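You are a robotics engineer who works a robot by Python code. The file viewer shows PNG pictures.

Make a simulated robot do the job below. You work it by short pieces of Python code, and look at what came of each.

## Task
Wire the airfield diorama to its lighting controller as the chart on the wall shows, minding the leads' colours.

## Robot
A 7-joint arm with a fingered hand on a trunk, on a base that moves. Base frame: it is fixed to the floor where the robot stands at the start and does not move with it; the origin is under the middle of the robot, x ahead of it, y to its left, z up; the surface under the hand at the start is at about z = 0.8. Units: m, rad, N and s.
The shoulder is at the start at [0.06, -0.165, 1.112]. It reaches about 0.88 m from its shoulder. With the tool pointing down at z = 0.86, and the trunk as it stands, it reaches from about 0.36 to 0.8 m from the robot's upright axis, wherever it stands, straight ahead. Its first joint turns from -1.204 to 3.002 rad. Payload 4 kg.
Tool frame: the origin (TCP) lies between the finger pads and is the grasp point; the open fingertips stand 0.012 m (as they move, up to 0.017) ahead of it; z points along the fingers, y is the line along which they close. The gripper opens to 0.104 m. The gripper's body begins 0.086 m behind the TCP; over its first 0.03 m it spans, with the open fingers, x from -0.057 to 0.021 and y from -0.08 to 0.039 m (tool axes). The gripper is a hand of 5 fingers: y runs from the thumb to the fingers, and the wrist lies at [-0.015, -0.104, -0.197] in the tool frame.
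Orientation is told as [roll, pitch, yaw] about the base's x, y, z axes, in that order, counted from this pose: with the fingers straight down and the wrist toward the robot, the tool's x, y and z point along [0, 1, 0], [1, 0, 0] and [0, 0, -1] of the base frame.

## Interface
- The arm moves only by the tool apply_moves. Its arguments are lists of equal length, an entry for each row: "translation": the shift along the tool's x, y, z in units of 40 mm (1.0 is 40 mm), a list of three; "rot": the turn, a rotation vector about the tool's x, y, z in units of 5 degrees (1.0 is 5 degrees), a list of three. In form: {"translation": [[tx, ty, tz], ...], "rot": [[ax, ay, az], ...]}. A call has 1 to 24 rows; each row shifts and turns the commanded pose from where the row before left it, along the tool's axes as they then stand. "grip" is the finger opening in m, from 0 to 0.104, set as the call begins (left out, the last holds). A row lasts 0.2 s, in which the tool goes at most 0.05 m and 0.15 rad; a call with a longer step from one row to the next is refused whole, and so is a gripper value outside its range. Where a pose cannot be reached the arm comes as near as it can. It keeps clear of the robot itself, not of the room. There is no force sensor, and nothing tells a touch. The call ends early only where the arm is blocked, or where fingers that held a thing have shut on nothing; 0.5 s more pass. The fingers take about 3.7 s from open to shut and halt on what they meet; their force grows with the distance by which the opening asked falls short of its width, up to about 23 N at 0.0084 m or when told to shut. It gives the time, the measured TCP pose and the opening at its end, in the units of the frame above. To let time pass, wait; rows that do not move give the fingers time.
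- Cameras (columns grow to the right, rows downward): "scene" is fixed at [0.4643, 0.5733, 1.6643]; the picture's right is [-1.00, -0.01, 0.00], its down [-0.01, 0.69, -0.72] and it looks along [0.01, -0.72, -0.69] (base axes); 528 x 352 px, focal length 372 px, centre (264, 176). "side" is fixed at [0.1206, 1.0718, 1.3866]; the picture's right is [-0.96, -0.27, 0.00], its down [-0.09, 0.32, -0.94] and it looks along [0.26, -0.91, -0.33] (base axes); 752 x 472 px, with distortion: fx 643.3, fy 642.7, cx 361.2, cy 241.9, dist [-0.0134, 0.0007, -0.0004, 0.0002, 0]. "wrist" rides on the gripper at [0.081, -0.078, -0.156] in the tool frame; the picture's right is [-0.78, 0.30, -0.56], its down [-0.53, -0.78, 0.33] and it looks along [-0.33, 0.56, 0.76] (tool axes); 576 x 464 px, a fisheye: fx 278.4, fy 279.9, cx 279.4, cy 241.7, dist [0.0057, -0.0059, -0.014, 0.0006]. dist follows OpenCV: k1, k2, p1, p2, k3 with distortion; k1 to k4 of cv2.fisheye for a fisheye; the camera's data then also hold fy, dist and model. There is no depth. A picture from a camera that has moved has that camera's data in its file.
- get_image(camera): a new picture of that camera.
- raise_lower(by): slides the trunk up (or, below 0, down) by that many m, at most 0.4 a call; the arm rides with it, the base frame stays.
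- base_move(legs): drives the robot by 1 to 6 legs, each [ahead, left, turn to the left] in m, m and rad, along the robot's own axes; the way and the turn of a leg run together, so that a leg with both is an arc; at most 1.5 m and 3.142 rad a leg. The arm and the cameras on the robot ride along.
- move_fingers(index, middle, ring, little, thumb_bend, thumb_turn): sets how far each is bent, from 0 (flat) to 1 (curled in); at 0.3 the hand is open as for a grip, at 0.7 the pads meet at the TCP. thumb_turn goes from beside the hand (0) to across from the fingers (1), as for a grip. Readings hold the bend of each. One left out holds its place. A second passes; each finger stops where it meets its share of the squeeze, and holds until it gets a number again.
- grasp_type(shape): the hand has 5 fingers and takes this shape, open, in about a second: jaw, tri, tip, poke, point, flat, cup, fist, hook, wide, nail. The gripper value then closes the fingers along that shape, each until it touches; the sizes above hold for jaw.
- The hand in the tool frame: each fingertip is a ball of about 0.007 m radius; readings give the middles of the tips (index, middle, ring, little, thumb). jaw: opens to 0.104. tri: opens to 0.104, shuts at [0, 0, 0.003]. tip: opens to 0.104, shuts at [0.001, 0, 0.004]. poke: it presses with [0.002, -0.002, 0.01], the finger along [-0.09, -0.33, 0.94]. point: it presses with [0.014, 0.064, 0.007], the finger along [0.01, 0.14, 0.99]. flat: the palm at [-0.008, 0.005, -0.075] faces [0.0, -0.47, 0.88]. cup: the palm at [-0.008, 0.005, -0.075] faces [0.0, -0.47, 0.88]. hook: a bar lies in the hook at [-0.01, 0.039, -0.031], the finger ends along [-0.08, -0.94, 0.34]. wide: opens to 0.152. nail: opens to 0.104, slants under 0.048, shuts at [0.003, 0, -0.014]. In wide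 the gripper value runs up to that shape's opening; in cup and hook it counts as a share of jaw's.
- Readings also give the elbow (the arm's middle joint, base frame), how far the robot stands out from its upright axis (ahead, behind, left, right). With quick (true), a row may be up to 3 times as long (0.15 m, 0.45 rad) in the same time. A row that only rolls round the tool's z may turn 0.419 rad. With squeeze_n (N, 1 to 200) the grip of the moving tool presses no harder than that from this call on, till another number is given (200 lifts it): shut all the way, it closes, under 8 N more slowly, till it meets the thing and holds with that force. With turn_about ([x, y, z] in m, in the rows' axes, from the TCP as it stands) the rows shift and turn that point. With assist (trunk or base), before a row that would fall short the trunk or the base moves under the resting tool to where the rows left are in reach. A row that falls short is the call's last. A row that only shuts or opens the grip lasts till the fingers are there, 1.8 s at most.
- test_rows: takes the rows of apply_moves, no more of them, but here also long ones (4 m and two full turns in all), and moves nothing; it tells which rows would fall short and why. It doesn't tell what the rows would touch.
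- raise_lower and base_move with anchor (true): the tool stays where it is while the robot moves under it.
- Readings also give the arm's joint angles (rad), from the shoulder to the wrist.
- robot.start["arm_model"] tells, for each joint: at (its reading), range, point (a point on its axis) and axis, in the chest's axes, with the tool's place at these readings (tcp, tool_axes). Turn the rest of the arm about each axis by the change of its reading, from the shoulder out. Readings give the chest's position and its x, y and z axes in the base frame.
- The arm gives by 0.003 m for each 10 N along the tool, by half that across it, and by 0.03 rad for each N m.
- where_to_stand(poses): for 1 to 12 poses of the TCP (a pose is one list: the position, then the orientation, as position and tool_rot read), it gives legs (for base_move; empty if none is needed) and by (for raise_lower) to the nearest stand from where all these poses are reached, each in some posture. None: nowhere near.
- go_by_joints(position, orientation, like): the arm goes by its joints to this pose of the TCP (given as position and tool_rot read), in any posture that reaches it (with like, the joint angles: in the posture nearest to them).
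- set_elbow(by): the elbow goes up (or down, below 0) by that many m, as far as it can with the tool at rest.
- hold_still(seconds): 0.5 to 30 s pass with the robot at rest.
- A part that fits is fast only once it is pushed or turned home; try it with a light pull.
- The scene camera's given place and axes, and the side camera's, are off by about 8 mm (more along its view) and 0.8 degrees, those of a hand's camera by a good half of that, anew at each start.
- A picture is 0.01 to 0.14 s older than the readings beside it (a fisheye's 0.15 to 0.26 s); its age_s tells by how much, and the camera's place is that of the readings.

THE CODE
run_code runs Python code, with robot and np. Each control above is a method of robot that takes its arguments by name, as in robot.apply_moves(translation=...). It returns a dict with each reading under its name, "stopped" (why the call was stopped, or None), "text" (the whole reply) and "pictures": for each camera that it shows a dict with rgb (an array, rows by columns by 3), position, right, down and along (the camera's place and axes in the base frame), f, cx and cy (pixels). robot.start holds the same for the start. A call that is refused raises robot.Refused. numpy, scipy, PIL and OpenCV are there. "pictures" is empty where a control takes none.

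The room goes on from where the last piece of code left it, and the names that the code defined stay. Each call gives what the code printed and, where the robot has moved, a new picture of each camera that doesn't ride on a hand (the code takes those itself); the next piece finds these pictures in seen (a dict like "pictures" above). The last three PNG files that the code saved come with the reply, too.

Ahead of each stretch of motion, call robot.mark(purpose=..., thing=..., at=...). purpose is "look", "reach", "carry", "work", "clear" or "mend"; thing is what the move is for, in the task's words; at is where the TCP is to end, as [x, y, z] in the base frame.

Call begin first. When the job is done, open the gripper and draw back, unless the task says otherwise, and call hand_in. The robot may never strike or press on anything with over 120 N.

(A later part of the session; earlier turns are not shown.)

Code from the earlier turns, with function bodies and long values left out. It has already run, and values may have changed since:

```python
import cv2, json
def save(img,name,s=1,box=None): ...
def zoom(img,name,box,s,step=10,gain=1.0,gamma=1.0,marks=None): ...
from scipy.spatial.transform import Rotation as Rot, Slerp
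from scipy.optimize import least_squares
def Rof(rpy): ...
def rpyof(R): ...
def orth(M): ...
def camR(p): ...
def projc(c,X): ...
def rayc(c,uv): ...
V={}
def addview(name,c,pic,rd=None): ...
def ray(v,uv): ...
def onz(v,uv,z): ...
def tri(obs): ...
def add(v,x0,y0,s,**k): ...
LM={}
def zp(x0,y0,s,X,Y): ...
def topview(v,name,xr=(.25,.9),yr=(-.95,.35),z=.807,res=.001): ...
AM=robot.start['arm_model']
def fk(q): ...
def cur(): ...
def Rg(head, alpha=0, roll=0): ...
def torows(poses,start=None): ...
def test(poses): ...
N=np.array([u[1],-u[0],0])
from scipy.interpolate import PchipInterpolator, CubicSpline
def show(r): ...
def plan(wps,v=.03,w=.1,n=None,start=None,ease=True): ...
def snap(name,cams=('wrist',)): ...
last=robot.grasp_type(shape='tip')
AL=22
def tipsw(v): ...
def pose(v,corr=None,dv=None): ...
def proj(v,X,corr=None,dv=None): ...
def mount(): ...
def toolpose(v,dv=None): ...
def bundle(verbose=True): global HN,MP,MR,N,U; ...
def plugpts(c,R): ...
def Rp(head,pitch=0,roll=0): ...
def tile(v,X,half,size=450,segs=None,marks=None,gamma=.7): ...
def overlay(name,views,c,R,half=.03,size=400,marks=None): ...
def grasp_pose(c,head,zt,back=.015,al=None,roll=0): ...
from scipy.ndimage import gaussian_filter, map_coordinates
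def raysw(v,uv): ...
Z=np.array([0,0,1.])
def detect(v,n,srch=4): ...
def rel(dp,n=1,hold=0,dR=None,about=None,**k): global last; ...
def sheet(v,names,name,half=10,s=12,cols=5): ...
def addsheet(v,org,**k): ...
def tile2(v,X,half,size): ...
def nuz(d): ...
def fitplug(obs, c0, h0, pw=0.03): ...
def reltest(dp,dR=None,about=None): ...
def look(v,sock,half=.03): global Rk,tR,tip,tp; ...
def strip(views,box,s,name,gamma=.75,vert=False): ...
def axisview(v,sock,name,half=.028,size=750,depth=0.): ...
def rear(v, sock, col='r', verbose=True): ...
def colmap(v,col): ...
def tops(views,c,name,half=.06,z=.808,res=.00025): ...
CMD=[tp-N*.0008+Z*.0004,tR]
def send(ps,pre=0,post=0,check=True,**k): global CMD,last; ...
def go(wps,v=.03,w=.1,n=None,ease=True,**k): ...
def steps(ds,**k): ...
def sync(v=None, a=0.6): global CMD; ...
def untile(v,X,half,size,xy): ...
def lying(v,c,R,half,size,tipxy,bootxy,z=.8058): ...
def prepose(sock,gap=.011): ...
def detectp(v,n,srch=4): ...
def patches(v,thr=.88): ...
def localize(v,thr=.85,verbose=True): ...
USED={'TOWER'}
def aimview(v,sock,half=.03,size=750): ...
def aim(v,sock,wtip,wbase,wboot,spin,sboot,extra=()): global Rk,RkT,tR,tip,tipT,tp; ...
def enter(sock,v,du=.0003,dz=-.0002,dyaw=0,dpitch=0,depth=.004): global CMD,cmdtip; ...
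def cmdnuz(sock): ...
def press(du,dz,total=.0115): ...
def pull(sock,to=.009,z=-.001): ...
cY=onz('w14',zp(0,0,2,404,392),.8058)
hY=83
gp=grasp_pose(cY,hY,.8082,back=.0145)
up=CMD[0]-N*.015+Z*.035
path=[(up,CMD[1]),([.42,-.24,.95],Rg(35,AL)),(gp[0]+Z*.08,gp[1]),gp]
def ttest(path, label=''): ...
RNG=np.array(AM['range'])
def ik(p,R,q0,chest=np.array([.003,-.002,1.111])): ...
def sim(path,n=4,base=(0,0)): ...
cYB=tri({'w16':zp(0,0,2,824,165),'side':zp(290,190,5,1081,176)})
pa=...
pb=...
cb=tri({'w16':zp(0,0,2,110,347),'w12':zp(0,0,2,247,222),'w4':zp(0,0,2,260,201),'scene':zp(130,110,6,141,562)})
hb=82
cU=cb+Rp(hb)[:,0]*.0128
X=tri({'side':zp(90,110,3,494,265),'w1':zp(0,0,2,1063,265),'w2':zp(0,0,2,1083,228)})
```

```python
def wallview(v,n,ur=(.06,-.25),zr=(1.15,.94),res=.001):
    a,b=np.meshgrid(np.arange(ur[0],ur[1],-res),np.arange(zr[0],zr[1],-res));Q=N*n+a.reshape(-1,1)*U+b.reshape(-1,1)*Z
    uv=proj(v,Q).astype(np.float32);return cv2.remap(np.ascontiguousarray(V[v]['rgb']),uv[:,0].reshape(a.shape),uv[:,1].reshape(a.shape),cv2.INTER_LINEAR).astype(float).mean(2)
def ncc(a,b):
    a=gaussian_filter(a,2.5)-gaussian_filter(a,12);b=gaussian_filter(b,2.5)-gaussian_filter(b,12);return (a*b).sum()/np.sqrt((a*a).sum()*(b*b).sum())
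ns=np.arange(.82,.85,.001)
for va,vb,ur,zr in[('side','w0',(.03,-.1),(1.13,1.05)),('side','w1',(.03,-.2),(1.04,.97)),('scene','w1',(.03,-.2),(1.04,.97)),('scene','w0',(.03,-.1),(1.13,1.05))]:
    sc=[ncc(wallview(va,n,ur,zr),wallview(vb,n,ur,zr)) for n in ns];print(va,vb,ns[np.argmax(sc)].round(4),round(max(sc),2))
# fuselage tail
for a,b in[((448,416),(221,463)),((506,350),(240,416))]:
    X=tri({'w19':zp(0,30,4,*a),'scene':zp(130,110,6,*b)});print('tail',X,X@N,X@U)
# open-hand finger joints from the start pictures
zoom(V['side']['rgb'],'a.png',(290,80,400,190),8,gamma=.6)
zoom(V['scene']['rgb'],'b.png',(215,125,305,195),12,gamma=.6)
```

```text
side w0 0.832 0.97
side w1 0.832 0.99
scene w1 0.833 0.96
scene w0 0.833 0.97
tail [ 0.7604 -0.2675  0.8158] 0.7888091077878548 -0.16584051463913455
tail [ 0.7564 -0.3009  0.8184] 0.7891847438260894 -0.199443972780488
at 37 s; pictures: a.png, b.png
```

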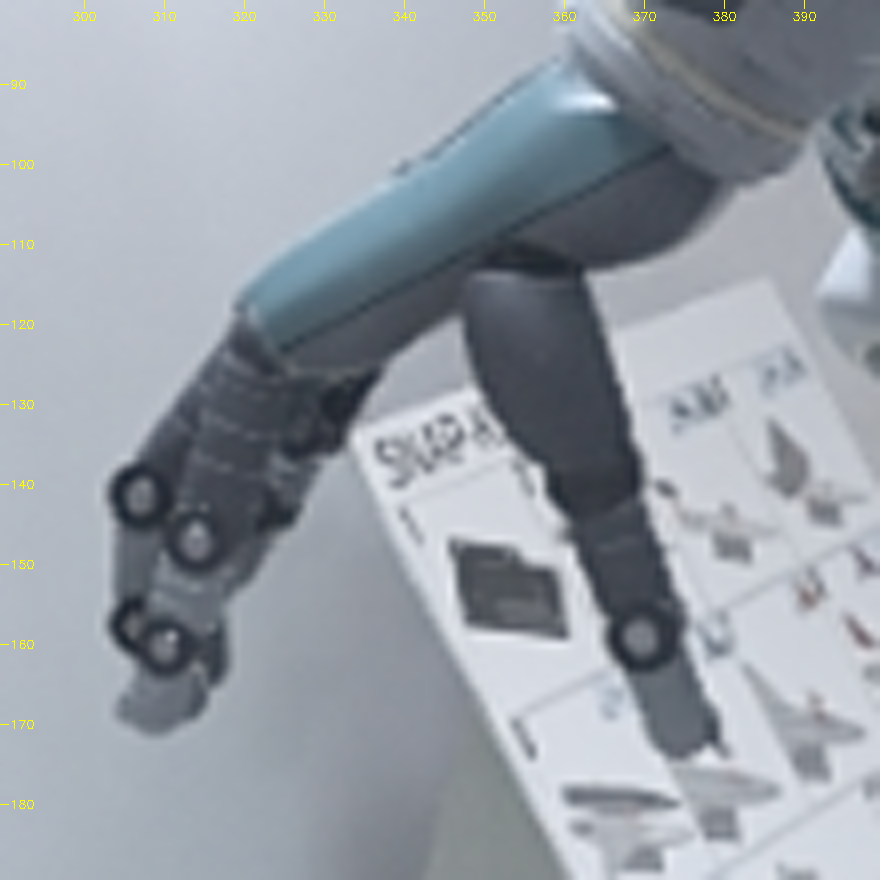

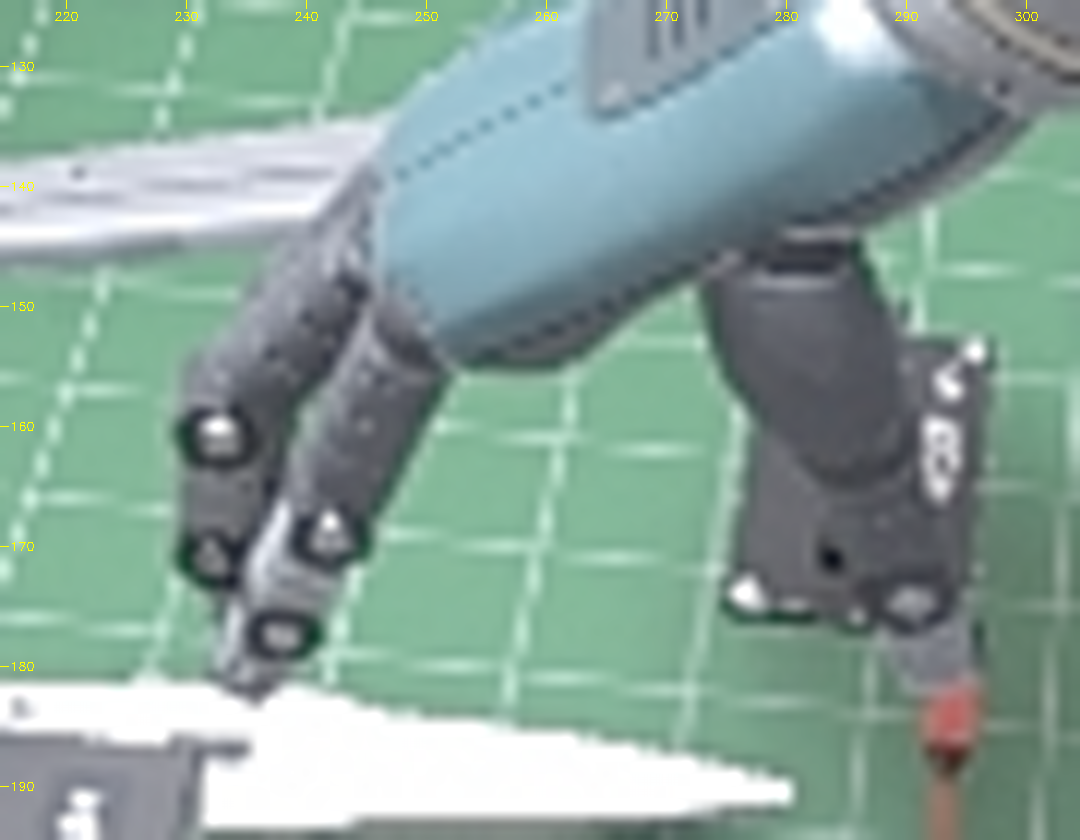

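```python
def nu(n,u,z): return N*n+U*u+Z*z
def trace(views,col,init,n=7):
    from scipy.ndimage import distance_transform_edt as edt
    D={v:edt(colmap(v,col)<25) for v in views};t=np.linspace(0,1,len(init));tt=np.linspace(0,1,60)
    def f(x):
        C=np.vstack([init[0],x.reshape(-1,3),init[-1]]);Q=CubicSpline(t,C)(tt);r=[]
        for v in views:
            uv=proj(v,Q);r.append(map_coordinates(D[v],[uv[:,1],uv[:,0]],order=1))
        l=np.linalg.norm(np.diff(Q,axis=0),axis=1);return np.concatenate(r+[(l-l.mean())*500,np.diff(Q,2,axis=0).ravel()*300])
    s=least_squares(f,np.array(init[1:-1]).ravel(),x_scale=.003,loss='cauchy',f_scale=2);C=np.vstack([init[0],s.x.reshape(-1,3),init[-1]])
    Q=CubicSpline(t,C)(tt);print('len',np.linalg.norm(np.diff(Q,axis=0),axis=1).sum());print(C@np.array([N,U,Z]).T);return Q
Qr=trace(['w19_side','w19_scene'],'r',[nu(.531,.098,.844),nu(.47,.1,.835),nu(.41,.085,.825),nu(.385,.035,.82),nu(.41,-.02,.825),nu(.47,-.035,.835),nu(.531,-.033,.844)])
zoom(V['w19_side']['rgb'],'a.png',(260,260,460,370),6,marks=proj('w19_side',Qr[::4]))
g0=nu(.775,-.101,.8122)
pre=[(up,CMD[1],0),(nu(.56,-.05,.93),Rg(5,AL),0),(nu(.72,-.09,.93),Rg(70,AL),0),(g0+Z*.04,Rg(84,AL),0),(g0,Rg(84,AL),0),(g0+N*.016,Rg(84,AL),0)]
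sim(pre);ttest(pre,'grasp')
pS=prepose('STEADY');pH=prepose('HANGAR',-.016)
armonly=pre+[(nu(.785,-.105,.87),Rg(85,AL),0),([.72,-.30,1.08],Rg(85,AL,-20),0),([.67,-.33,1.28],Rg(85,AL,-40),0),([.55,0,1.29],Rg(70,AL,-40),0),([.44,.25,1.2],Rg(60,AL,-30),0),([.47,.08,1.08],Rg(15,AL,0),0),([.49,-.1,.95],Rg(-10,AL),0),(*pS,0)]
sim(armonly);ttest(armonly,'arm only')
tr=pre+[(nu(.785,-.105,.87),Rg(85,AL),0),(nu(.785,-.105,1.07),Rg(85,AL),.2),([.68,-.32,1.28],Rg(85,AL,-10),.2),([.55,0,1.29],Rg(70,AL,-10),.2),([.44,.25,1.2],Rg(55,AL,0),.2),([.47,.08,1.08],Rg(15,AL,0),.2),([.49,-.1,.95],Rg(-10,AL),.2),(*pS,.2),([.45,0,.95],Rg(40,AL),.2),([.375,.13,.812],Rg(90,AL),.2),([.47,.12,.87],Rg(40,AL),.2),(*pH,.2)]
sim(tr);ttest(tr,'trunk')
```

```text
len 0.3849707809770814
[[ 0.531   0.098   0.844 ]
 [ 0.4792  0.0886  0.832 ]
 [ 0.4197  0.0594  0.815 ]
 [ 0.3838  0.014   0.8073]
 [ 0.4059 -0.019   0.8164]
 [ 0.4155 -0.048   0.803 ]
 [ 0.531  -0.033   0.844 ]]
[ 0.526 -0.102  0.885] 0 [ 1.97  0.27 -2.21  1.79 -1.6   1.66  0.15] err 0.0 0.0 elbow [ 0.37 -0.24  1.23] wrist [0.46 0.02 1.06]
[ 0.549 -0.123  0.93 ] 0 [ 2.05  0.43 -2.18  1.9  -1.78  1.61 -0.15] err 0.0 0.0 elbow [ 0.34 -0.29  1.25] wrist [ 0.45 -0.03  1.11]
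[ 0.702 -0.183  0.93 ] 0 [ 1.9   0.77 -2.1   1.46 -1.8   0.7  -1.78] err 0.0 0.0 elbow [ 0.31 -0.39  1.19] wrist [ 0.57 -0.23  1.11]
[ 0.755 -0.201  0.852] 0 [ 1.56  0.66 -1.86  1.   -1.37  0.59 -2.61] err 0.0 0.0 elbow [ 0.34 -0.36  1.1 ] wrist [ 0.64 -0.28  1.03]
[ 0.755 -0.201  0.812] 0 [ 1.45  0.64 -1.77  0.95 -1.43  0.56 -2.64] err 0.0 0.0 elbow [ 0.34 -0.35  1.07] wrist [ 0.64 -0.28  0.99]
[ 0.771 -0.204  0.812] 0 [ 1.36  0.58 -1.56  0.82 -1.5   0.65 -2.74] err 0.0 0.0 elbow [ 0.35 -0.34  1.05] wrist [ 0.66 -0.28  0.99]
grasp every row is in reach
[ 0.526 -0.102  0.885] 0 [ 1.97  0.27 -2.21  1.79 -1.6   1.66  0.15] err 0.0 0.0 elbow [ 0.37 -0.24  1.23] wrist [0.46 0.02 1.06]
[ 0.549 -0.123  0.93 ] 0 [ 2.05  0.43 -2.18  1.9  -1.78  1.61 -0.15] err 0.0 0.0 elbow [ 0.34 -0.29  1.25] wrist [ 0.45 -0.03  1.11]
[ 0.702 -0.183  0.93 ] 0 [ 1.9   0.77 -2.1   1.46 -1.8   0.7  -1.78] err 0.0 0.0 elbow [ 0.31 -0.39  1.19] wrist [ 0.57 -0.23  1.11]
[ 0.755 -0.201  0.852] 0 [ 1.56  0.66 -1.86  1.   -1.37  0.59 -2.61] err 0.0 0.0 elbow [ 0.34 -0.36  1.1 ] wrist [ 0.64 -0.28  1.03]
[ 0.755 -0.201  0.812] 0 [ 1.45  0.64 -1.77  0.95 -1.43  0.56 -2.64] err 0.0 0.0 elbow [ 0.34 -0.35  1.07] wrist [ 0.64 -0.28  0.99]
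[ 0.771 -0.204  0.812] 0 [ 1.36  0.58 -1.56  0.82 -1.5   0.65 -2.74] err 0.0 0.0 elbow [ 0.35 -0.34  1.05] wrist [ 0.66 -0.28  0.99]
[ 0.765 -0.207  0.87 ] 0 [ 1.43  0.65 -1.51  0.93 -1.55  0.76 -2.69] err 0.0 0.0 elbow [ 0.34 -0.35  1.07] wrist [ 0.65 -0.29  1.05]
[ 0.72 -0.3   1.08] 0 [ 1.68  1.03 -1.44  1.32 -1.61  0.75 -2.68] err 0.0 0.0 elbow [ 0.25 -0.45  1.14] wrist [ 0.55 -0.37  1.21]
[ 0.67 -0.33  1.28] 0 [ 1.96  1.14 -1.38  1.41 -1.62  0.75 -2.73] err 0.0 0.0 elbow [ 0.21 -0.47  1.18] wrist [ 0.47 -0.4   1.35]
[0.55 0.   1.29] 0 [ 2.16  0.55 -1.41  1.96 -2.31  1.6  -1.48] err 0.0 0.0 elbow [ 0.31 -0.33  1.28] wrist [ 0.34 -0.02  1.36]
[0.44 0.25 1.2 ] 0 [ 2.57 -0.29 -1.72  1.54 -1.72  1.66 -0.86] err 0.0 0.0 elbow [ 0.23 -0.05  1.38] wrist [0.24 0.26 1.3 ]
[0.47 0.08 1.08] 0 [ 2.47 -0.05 -2.    1.71 -1.23  1.63 -0.26] err 0.0 0.0 elbow [ 0.28 -0.13  1.37] wrist [0.36 0.16 1.26]
[ 0.49 -0.1   0.95] 0 [ 2.19  0.27 -2.22  1.94 -1.44  1.65  0.15] err 0.0 0.0 elbow [ 0.34 -0.24  1.3 ] wrist [0.42 0.02 1.13]
[ 0.511 -0.183  0.852] 0 [ 1.89  0.53 -2.23  1.95 -1.84  1.67  0.1 ] err 0.0 0.0 elbow [ 0.35 -0.32  1.19] wrist [ 0.44 -0.07  1.03]
arm only every row is in reach
[ 0.526 -0.102  0.885] 0 [ 1.97  0.27 -2.21  1.79 -1.6   1.66  0.15] err 0.0 0.0 elbow [ 0.37 -0.24  1.23] wrist [0.46 0.02 1.06]
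[ 0.549 -0.123  0.93 ] 0 [ 2.05  0.43 -2.18  1.9  -1.78  1.61 -0.15] err 0.0 0.0 elbow [ 0.34 -0.29  1.25] wrist [ 0.45 -0.03  1.11]
[ 0.702 -0.183  0.93 ] 0 [ 1.9   0.77 -2.1   1.46 -1.8   0.7  -1.78] err 0.0 0.0 elbow [ 0.31 -0.39  1.19] wrist [ 0.57 -0.23  1.11]
[ 0.755 -0.201  0.852] 0 [ 1.56  0.66 -1.86  1.   -1.37  0.59 -2.61] err 0.0 0.0 elbow [ 0.34 -0.36  1.1 ] wrist [ 0.64 -0.28  1.03]
[ 0.755 -0.201  0.812] 0 [ 1.45  0.64 -1.77  0.95 -1.43  0.56 -2.64] err 0.0 0.0 elbow [ 0.34 -0.35  1.07] wrist [ 0.64 -0.28  0.99]
[ 0.771 -0.204  0.812] 0 [ 1.36  0.58 -1.56  0.82 -1.5   0.65 -2.74] err 0.0 0.0 elbow [ 0.35 -0.34  1.05] wrist [ 0.66 -0.28  0.99]
[ 0.765 -0.207  0.87 ] 0 [ 1.43  0.65 -1.51  0.93 -1.55  0.76 -2.69] err 0.0 0.0 elbow [ 0.34 -0.35  1.07] wrist [ 0.65 -0.29  1.05]
[ 0.765 -0.207  1.07 ] 0.2 [ 1.43  0.65 -1.49  0.93 -1.56  0.76 -2.69] err 0.0 0.0 elbow [ 0.34 -0.35  1.27] wrist [ 0.65 -0.29  1.25]
[ 0.68 -0.32  1.28] 0.2 [ 1.69  1.07 -1.37  1.32 -1.54  0.99 -2.71] err 0.0 0.0 elbow [ 0.24 -0.45  1.34] wrist [ 0.54 -0.4   1.44]
[0.55 0.   1.29] 0.2 [ 1.83  0.62 -1.44  2.03 -2.12  1.54 -1.31] err 0.0 0.0 elbow [ 0.34 -0.35  1.39] wrist [ 0.39 -0.04  1.45]
[0.44 0.25 1.2 ] 0.2 [ 2.   -0.22 -1.69  1.66 -1.84  1.64 -0.54] err 0.0 0.0 elbow [ 0.36 -0.07  1.45] wrist [0.3  0.24 1.38]
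[0.47 0.08 1.08] 0.2 [ 1.93 -0.09 -2.06  1.8  -1.66  1.65  0.11] err 0.0 0.0 elbow [ 0.38 -0.12  1.42] wrist [0.36 0.16 1.26]
[ 0.49 -0.1   0.95] 0.2 [ 1.62  0.26 -2.22  1.79 -1.88  1.65  0.33] err 0.0 0.0 elbow [ 0.39 -0.24  1.32] wrist [0.42 0.02 1.13]
[ 0.511 -0.183  0.852] 0.2 [ 1.35  0.46 -2.17  1.61 -2.21  1.56  0.16] err 0.0 0.0 elbow [ 0.36 -0.3   1.23] wrist [ 0.44 -0.07  1.03]
[0.45 0.   0.95] 0.2 [ 1.53  0.28 -2.17  2.09 -2.45  1.61 -0.1 ] err 0.0 0.0 elbow [ 0.39 -0.24  1.29] wrist [0.32 0.02 1.13]
[0.375 0.13  0.812] 0.2 [ 1.43 -0.14 -2.57  1.81 -2.86  1.09 -0.22] err 4.0 3.3 elbow [ 0.39 -0.11  1.25] wrist [0.27 0.06 1.  ]
[0.47 0.12 0.87] 0.2 [ 1.28 -0.05 -2.11  1.59 -2.48  1.57 -0.19] err 0.0 0.0 elbow [ 0.38 -0.13  1.21] wrist [0.34 0.14 1.05]
[0.576 0.103 0.852] 0.2 [ 1.02 -0.4  -1.63  0.47 -2.51  1.69 -0.25] err 1.6 0.5 elbow [ 0.32 -0.01  1.15] wrist [0.51 0.22 1.03]
trunk would fall short: row 16 (row 16: joint 3, 5 at its end (1 is at the shoulder); short by 0.033 m and 0.157 rad; another posture of the arm reaches the last pose; with assist the robot looks for a place from which the rows are in r
at 37 s; pictures: scene, side, a.png
```

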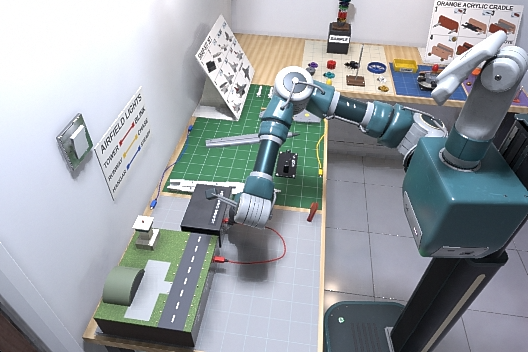

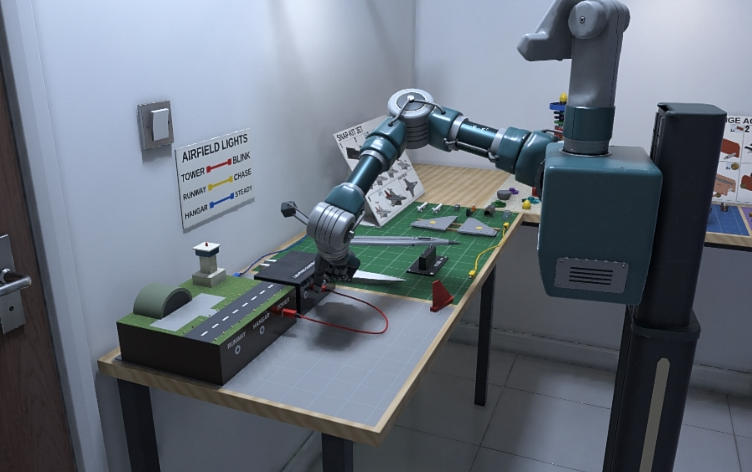

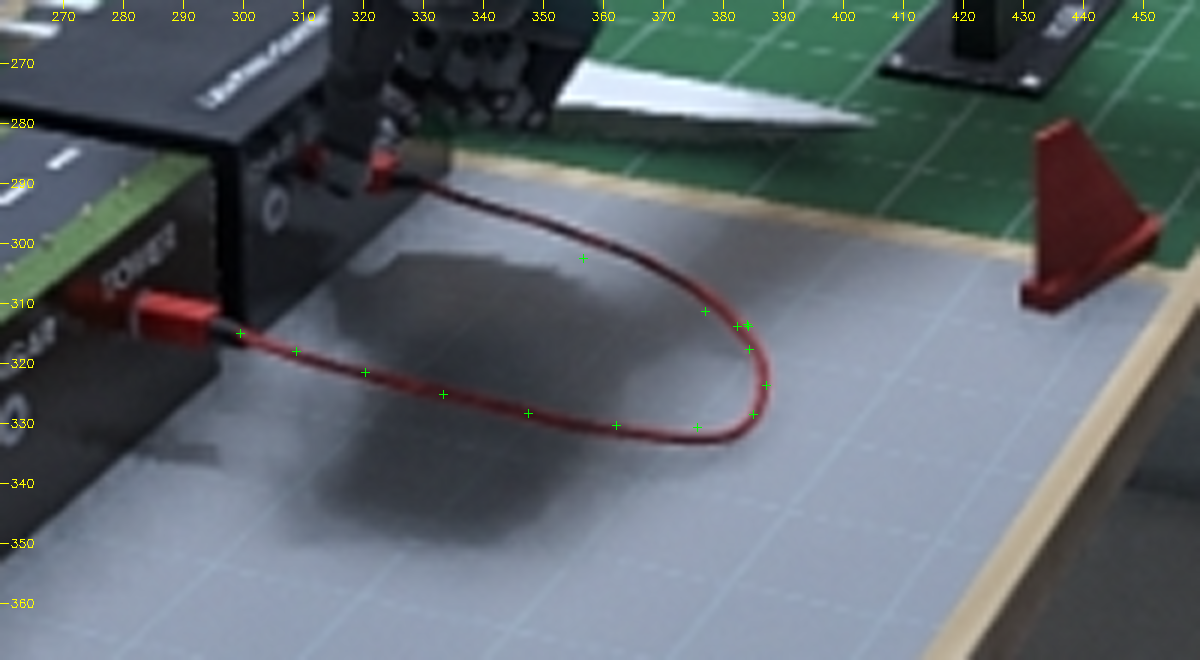

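```python
robot.mark(purpose='clear',thing='red plug in BLINK',at=up.tolist())
go([(up,CMD[1])],v=.015,pre=1,grip=.024)
snap('w20');localize('w20');rear('w20','BLINK');sync('w20')
robot.mark(purpose='reach',thing='blue lead, first plug',at=g0.tolist())
go([(nu(.545,-.04,.92),Rg(-3,AL)),(nu(.63,-.065,.94),Rg(35,AL)),(nu(.735,-.095,.915),Rg(75,AL)),(nu(.769,-.101,.835),Rg(83,AL))],v=.028,w=.12,grip=.086)
snap('w21',('wrist','scene','side'));localize('w21')
hb=84.5;cU=cb+Rp(hb)[:,0]*.0128-N*.0005
overlay('a.png',['w21','w21_side','w21_scene'],cU,Rp(hb),half=.06,size=500,marks=tipsw('w21')[[0,4]])
zoom(V['w21']['rgb'],'b.png',(0,0,576,464),2,step=50,gamma=.7)
```

```text
t 39.0 pos [0.5268, -0.101, 0.8842] rot [0.385, 0.003, -1.77] grip 0.0241 stopped None
 q [1.897, 0.318, -2.112, 1.801, -1.67, 1.756, 0.152] elbow [0.3755, -0.2563, 1.2069] chest [0.0033, -0.0021, 1.1117]
 bend [0.6, 0.93, 0.95, 0.96, 0.61, 1.0] tips [[-0.0003, 0.0199, 0.0033], [-0.0094, -0.0034, -0.0486], [-0.0257, -0.0064, -0.0545], [-0.0361, -0.0087, -0.0625], [0.0001, -0.0197, 0.0025]]
 rows 5 meas-cmd NUZ [ 0.51  0.79 -1.14] deg [ 0.16 -0.01  0.02]
w20 ['T0', 'T1', 'T2', 'T3', 'T4', 'd7', 'd8'] max res px 0.21 tool [ 0.5272 -0.1012  0.884 ] read [ 0.5268 -0.101   0.8842] tool-cmd [ 0.98  0.65 -1.38]
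w20 rear edge mm [26.1 26.2 26.1 26.1 26.1]
t 43.8 pos [0.7498, -0.2021, 0.8362] rot [0.389, -0.004, -0.124] grip 0.0874 stopped None
 q [1.59, 0.672, -1.943, 1.061, -1.405, 0.522, -2.513] elbow [0.3372, -0.3625, 1.1111] chest [0.0036, -0.003, 1.1117]
 bend [0.37, 0.93, 0.95, 0.96, 0.36, 0.98] tips [[0.0004, 0.0505, 0.0044], [-0.0094, -0.0034, -0.0486], [-0.0257, -0.0064, -0.0545], [-0.0361, -0.0087, -0.0625], [-0.0006, -0.0516, 0.0028]]
 rows 19 meas-cmd NUZ [ 0.78 -1.38  1.2 ] deg [ 0.26 -0.26 -0.1 ]
w21 [] max res px None tool [ 0.7496 -0.2017  0.8363] read [ 0.7498 -0.2021  0.8362] tool-cmd [ 0.54 -1.03  1.28]
at 44 s; pictures: scene, side, a.png, b.png
```

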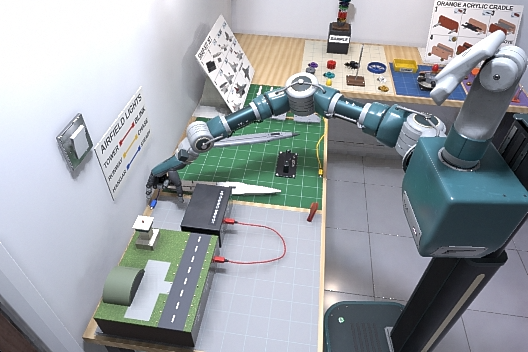

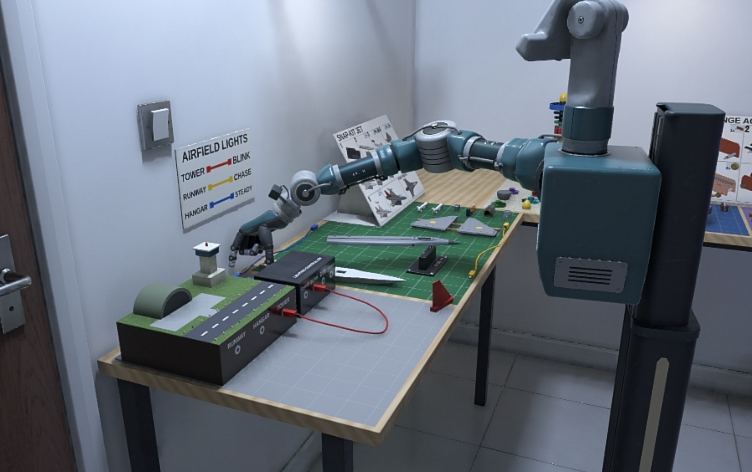

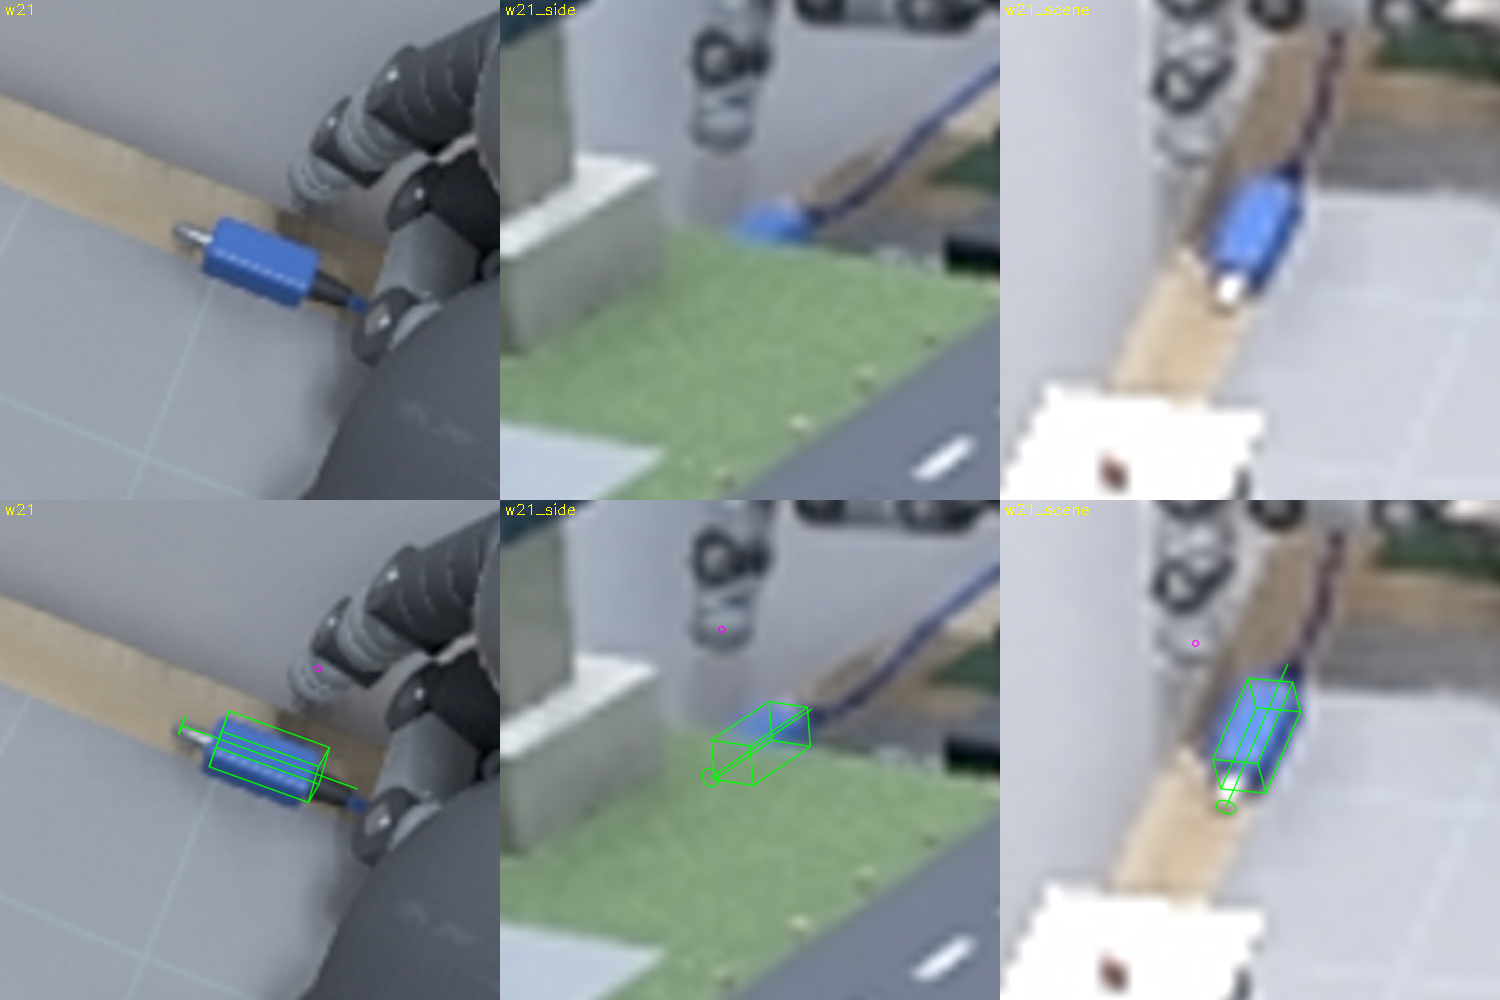

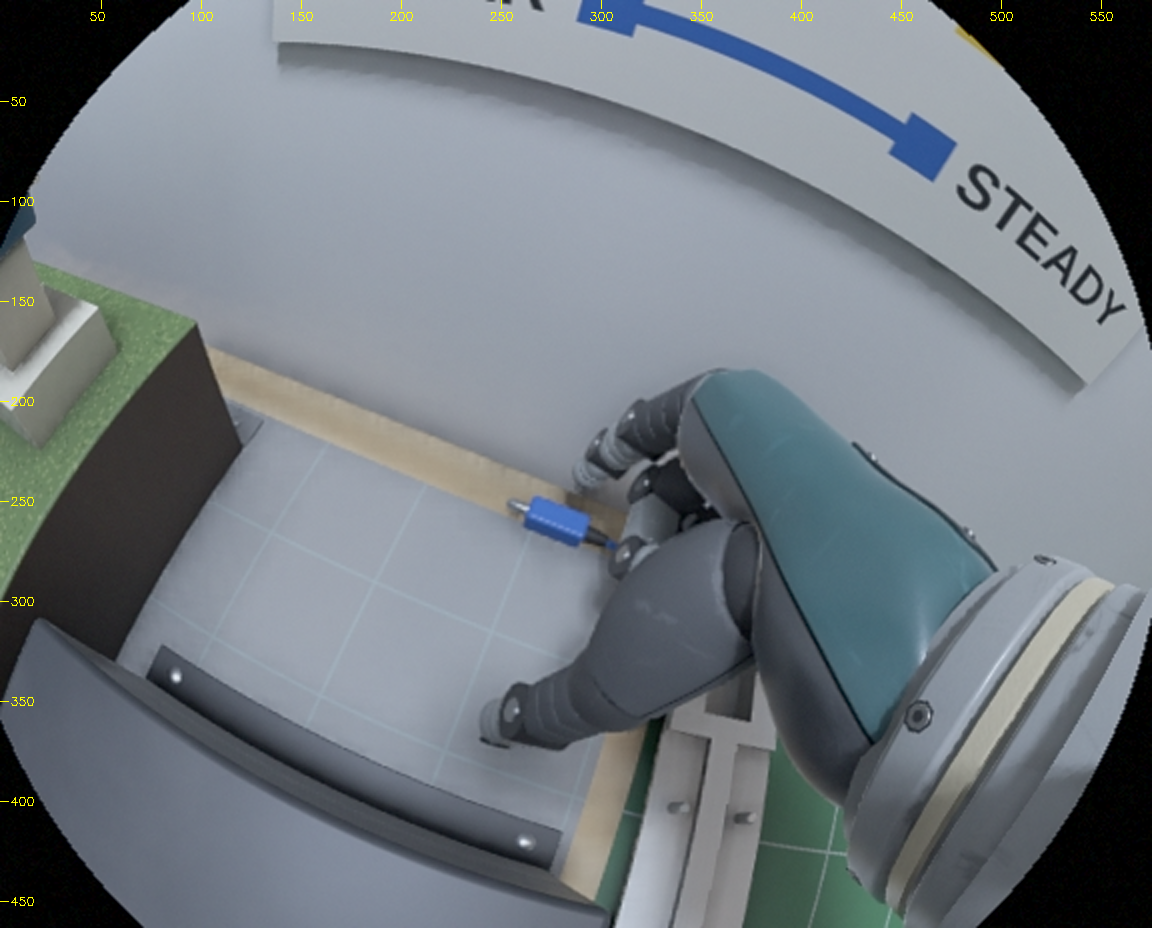

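```python
cU,hb=lying('w21',cU,Rp(hb),.06,500,(173,230),(352,302),z=.8058);print(cU@N,cU@U,'edge',onz('w21',zp(0,0,2,400,427),.7995)@N)
sync('w21',.7)
g0=nu(cU@N+.0145-.0503,cU@U-.0155-.0016,.8123);print(g0,nuz(g0-CMD[0]))
go([(g0+Z*.012,Rg(83,AL)),(g0,Rg(83,AL))],n=4)
snap('w22');localize('w22')
robot.mark(purpose='work',thing='blue plug, draw it away from the wall',at=nu(.787,g0@U,.8123).tolist())
overlay('a.png',['w21','w22'],cU,Rp(hb),half=.05,size=600,marks=tipsw('w22')[[0,4]])
```

```text
len 0.046176962855154234 head 82.13216541176374 front [ 0.7893 -0.1883  0.8058]
0.8071575029447141 -0.08354018423996501 edge 0.8269887753974342
[ 0.7516 -0.2006  0.8123] [  1.98   1.08 -23.59]
t 44.9 pos [0.751, -0.1998, 0.8123] rot [0.378, -0.004, -0.115] grip 0.0874 stopped None
 q [1.541, 0.649, -1.934, 1.023, -1.401, 0.494, -2.543] elbow [0.3428, -0.3587, 1.0938] chest [0.0037, -0.003, 1.1117]
 bend [0.37, 0.93, 0.95, 0.96, 0.36, 0.98] tips [[0.0004, 0.0505, 0.0044], [-0.0094, -0.0034, -0.0486], [-0.0257, -0.0064, -0.0545], [-0.0361, -0.0087, -0.0625], [-0.0006, -0.0516, 0.0028]]
 rows 4 meas-cmd NUZ [-0.69  0.7   0.  ] deg [-0.37 -0.19  0.41]
w22 [] max res px None tool [ 0.7509 -0.1988  0.8127] read [ 0.751  -0.1998  0.8123] tool-cmd [-0.95  1.64  0.41]
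at 45 s; pictures: scene, side, a.png
```

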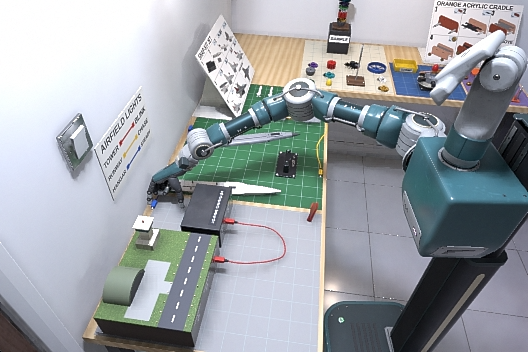

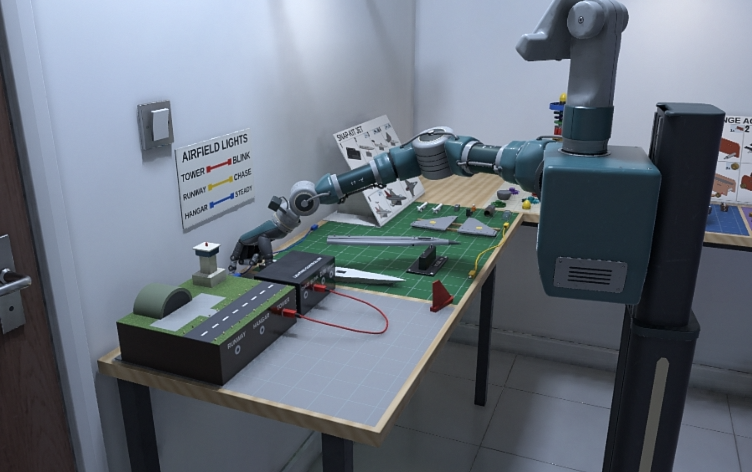

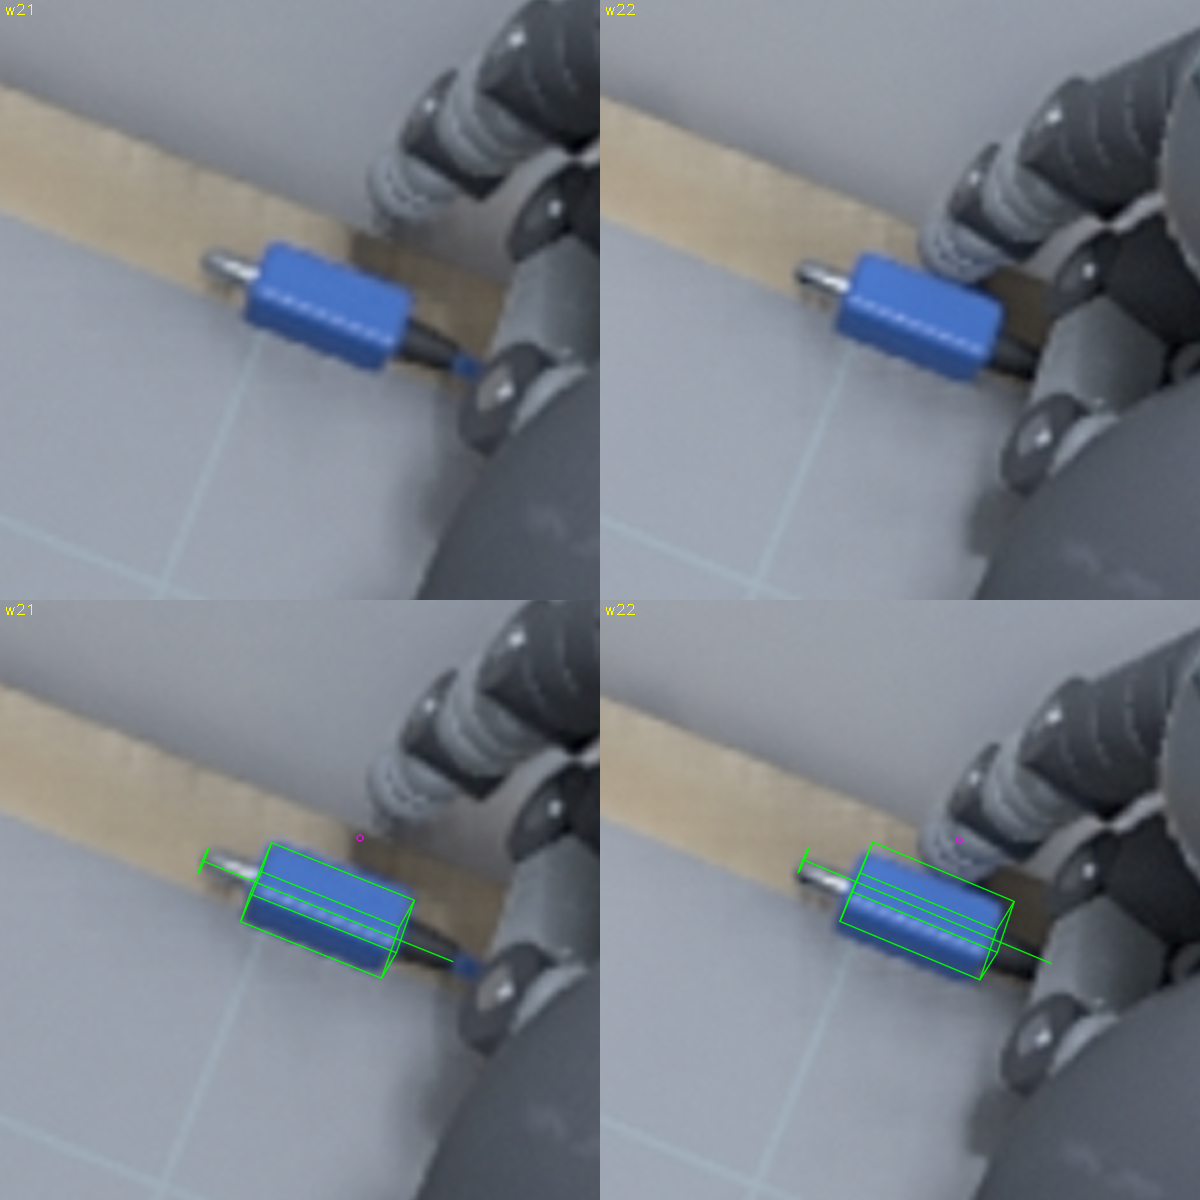

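```python
g1=nu(.7865,g0@U+.0005,.8123)
go([(g1,Rg(84.5,AL))],n=11,grip=.024)
snap('w23',('wrist','scene','side'));localize('w23')
cU2=nu(.7925,cU@U,.8056);hb2=90
overlay('a.png',['w23','w23_side','w23_scene'],cU2,Rp(hb2),half=.04,size=500,marks=tipsw('w23')[[0,4]])
zoom(V['w23']['rgb'],'b.png',(0,0,576,464),2,step=50,gamma=.7)
```

```text
t 47.4 pos [0.767, -0.204, 0.8122] rot [0.383, -0.001, -0.098] grip 0.0234 stopped None
 q [1.489, 0.599, -1.845, 0.881, -1.302, 0.548, -2.721] elbow [0.3492, -0.3404, 1.0827] chest [0.0037, -0.0029, 1.1117]
 bend [0.6, 0.93, 0.95, 0.96, 0.61, 1.0] tips [[-0.0003, 0.0184, 0.0042], [-0.0096, -0.0043, -0.0474], [-0.0255, -0.0074, -0.0548], [-0.0371, -0.0078, -0.0621], [0.0003, -0.0207, 0.0036]]
 rows 11 meas-cmd NUZ [ 0.58 -1.87 -0.1 ] deg [-0.06 -0.05 -0.12]
w23 [] max res px None tool [ 0.7668 -0.2041  0.8127] read [ 0.767  -0.204   0.8122] tool-cmd [ 0.43 -1.99  0.39]
at 48 s; pictures: scene, side, a.png, b.png
```

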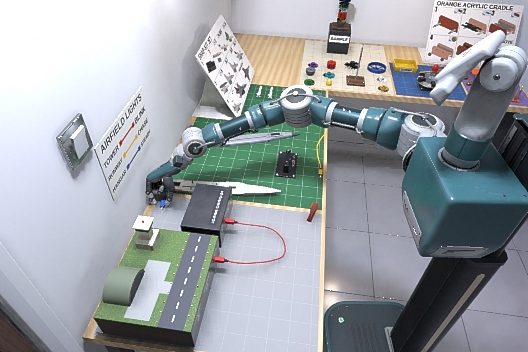

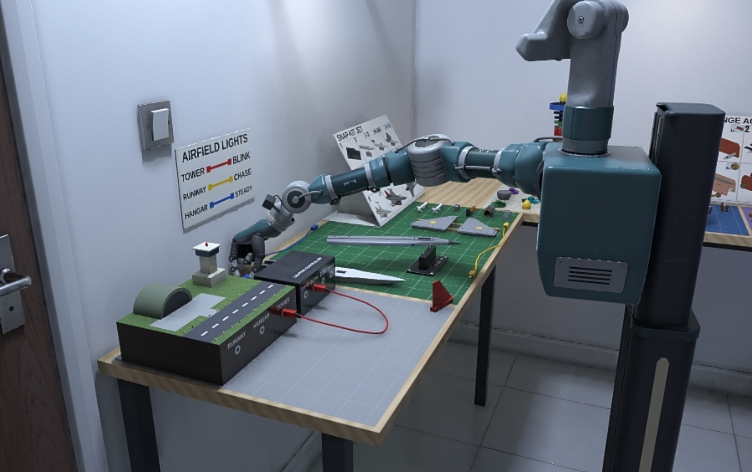

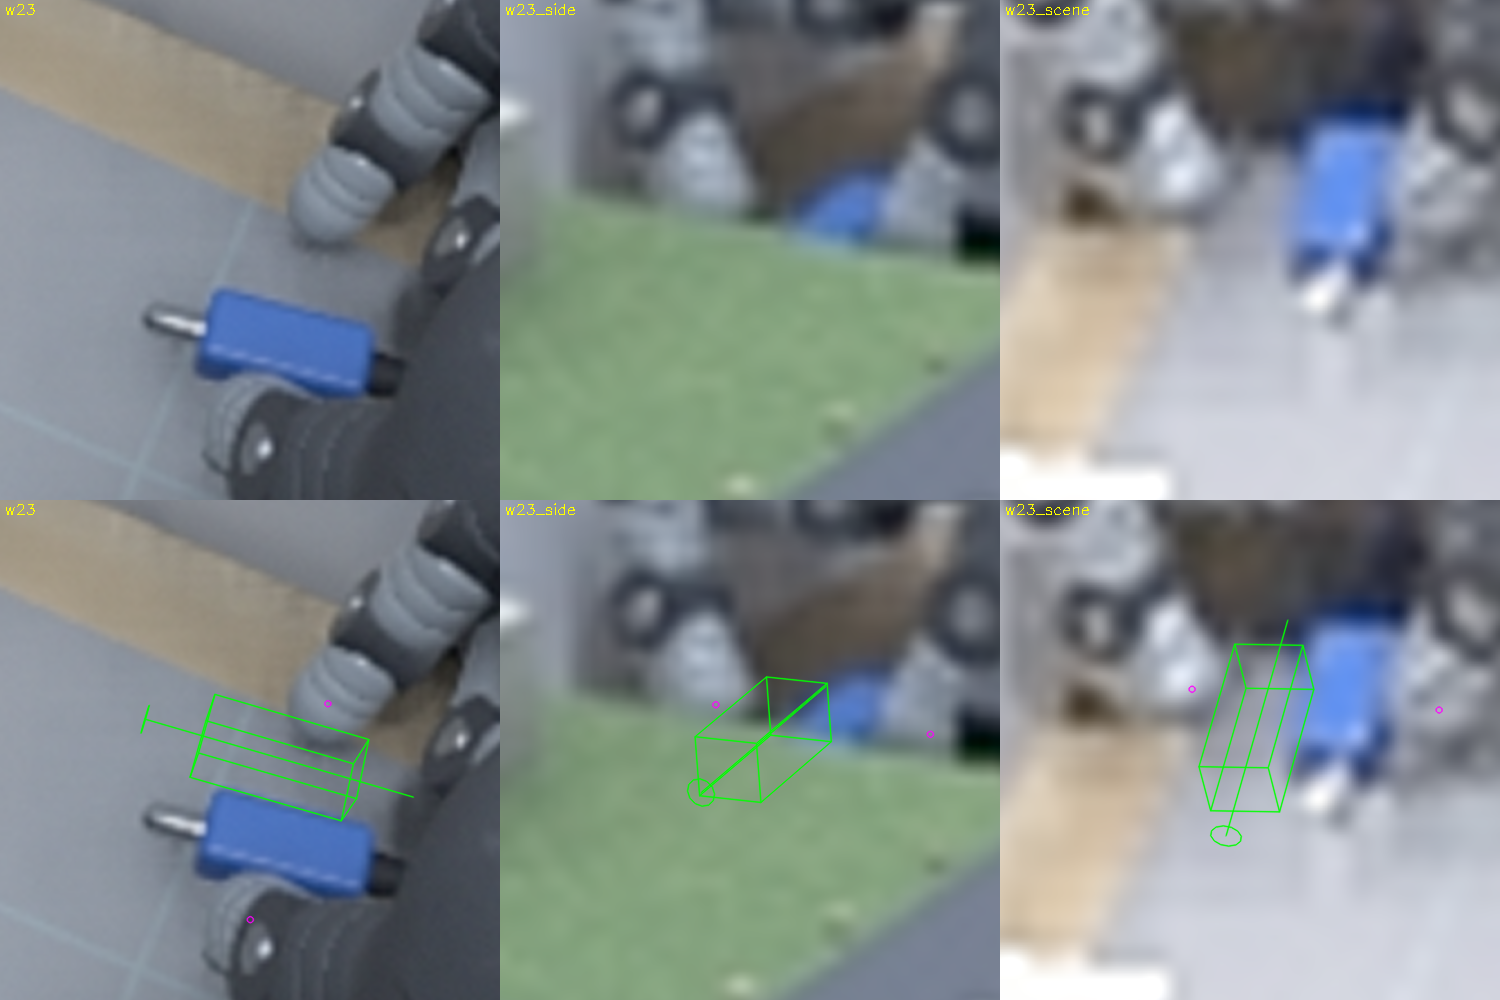

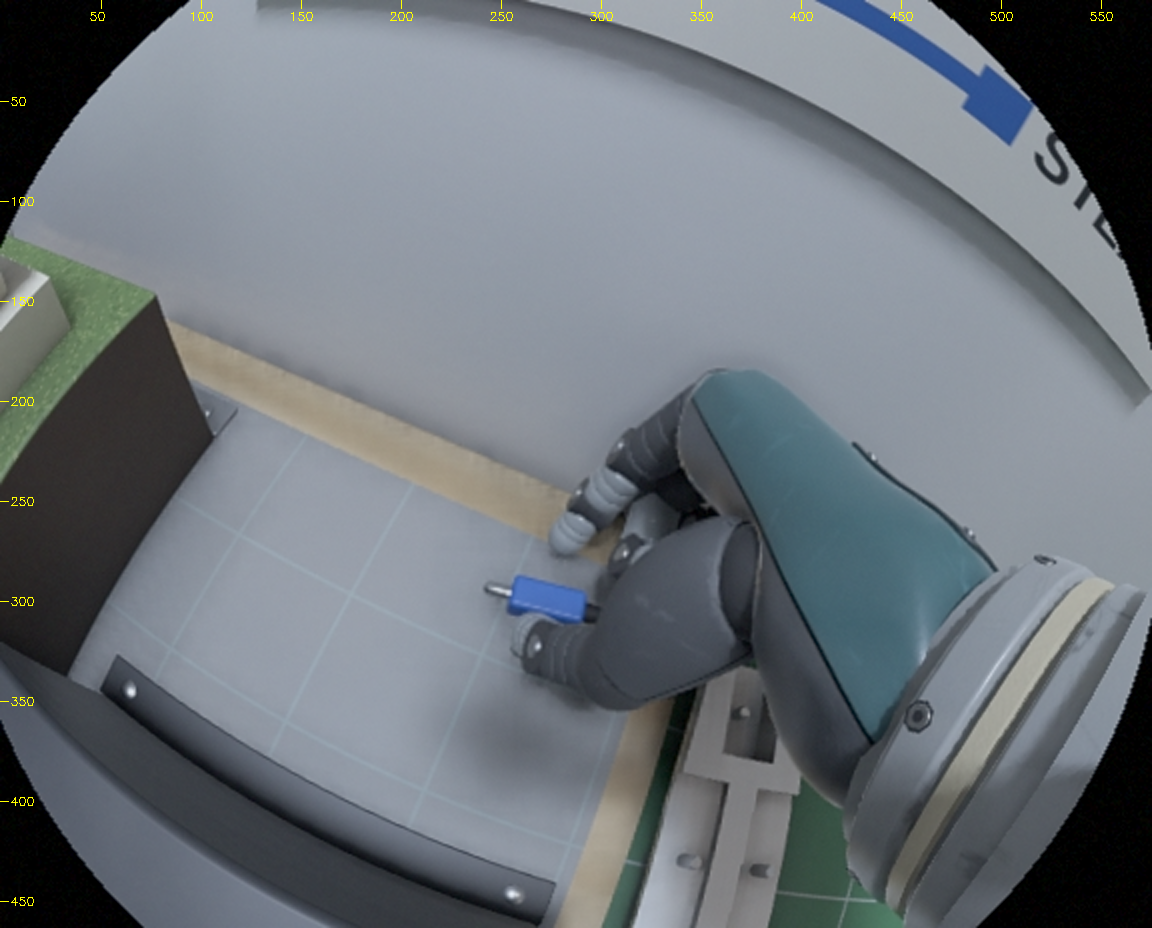

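```python
cU,hb=lying('w23',cU2,Rp(hb2),.04,500,(143,315),(404,376),z=.8056);print(cU@N,cU@U)
sync('w23',.6)
gp=grasp_pose(cU,hb-3,.8082,back=.0145);gp=(gp[0]+(Rp(hb-3)-Rp(hb))[:,0]*.0145,gp[1]);print(nuz(gp[0]-CMD[0]))
robot.mark(purpose='reach',thing='blue lead, first plug',at=gp[0].tolist())
go([gp],n=3)
send([],pre=1,grip=0.0,squeeze_n=15,check=False)
snap('w24',('wrist','scene','side'));localize('w24')
overlay('a.png',['w24','w24_scene'],cU,Rp(hb),half=.035,size=500,marks=tipsw('w24')[[0,4]])
strip(['w15','w24'],(230,260,310,320),9,'b.png')
```

```text
len 0.041905168584270354 head 92.76772021868219 front [ 0.7595 -0.1904  0.8056]
0.7778817148528402 -0.08954215435291762
[-4.61 -3.77 -0.63]
t 48.7 pos [0.762, -0.2059, 0.8122] rot [0.385, 0.004, -0.003] grip 0.0233 stopped None
 q [1.449, 0.607, -1.752, 0.845, -1.218, 0.607, -2.934] elbow [0.3481, -0.3443, 1.0714] chest [0.0036, -0.0029, 1.1117]
 bend [0.6, 0.93, 0.95, 0.96, 0.61, 1.0] tips [[-0.0003, 0.0184, 0.0042], [-0.0096, -0.0043, -0.0474], [-0.0255, -0.0074, -0.0548], [-0.0371, -0.0078, -0.0621], [0.0009, -0.0185, 0.0028]]
 rows 3 meas-cmd NUZ [0.23 0.55 0.29] deg [0.06 0.23 0.06]
t 50.2 pos [0.7619, -0.2057, 0.812] rot [0.385, 0.004, -0.003] grip 0.008 stopped None
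 q [1.449, 0.607, -1.754, 0.845, -1.218, 0.609, -2.934] elbow [0.3481, -0.3443, 1.0714] chest [0.0035, -0.0029, 1.1117]
 bend [0.67, 0.96, 0.98, 1.0, 0.67, 1.0] tips [[0.0013, 0.0106, 0.0037], [-0.0087, -0.0039, -0.0525], [-0.0245, -0.0072, -0.0596], [-0.0358, -0.0071, -0.0666], [-0.0009, -0.0122, 0.0026]]
 rows 1 meas-cmd NUZ [0.1  0.74 0.09] deg [0.06 0.23 0.06]
w24 [] max res px None tool [ 0.7616 -0.2054  0.812 ] read [ 0.7619 -0.2057  0.812 ] tool-cmd [-0.24  1.02  0.08]
at 50 s; pictures: scene, side, a.png, b.png
```

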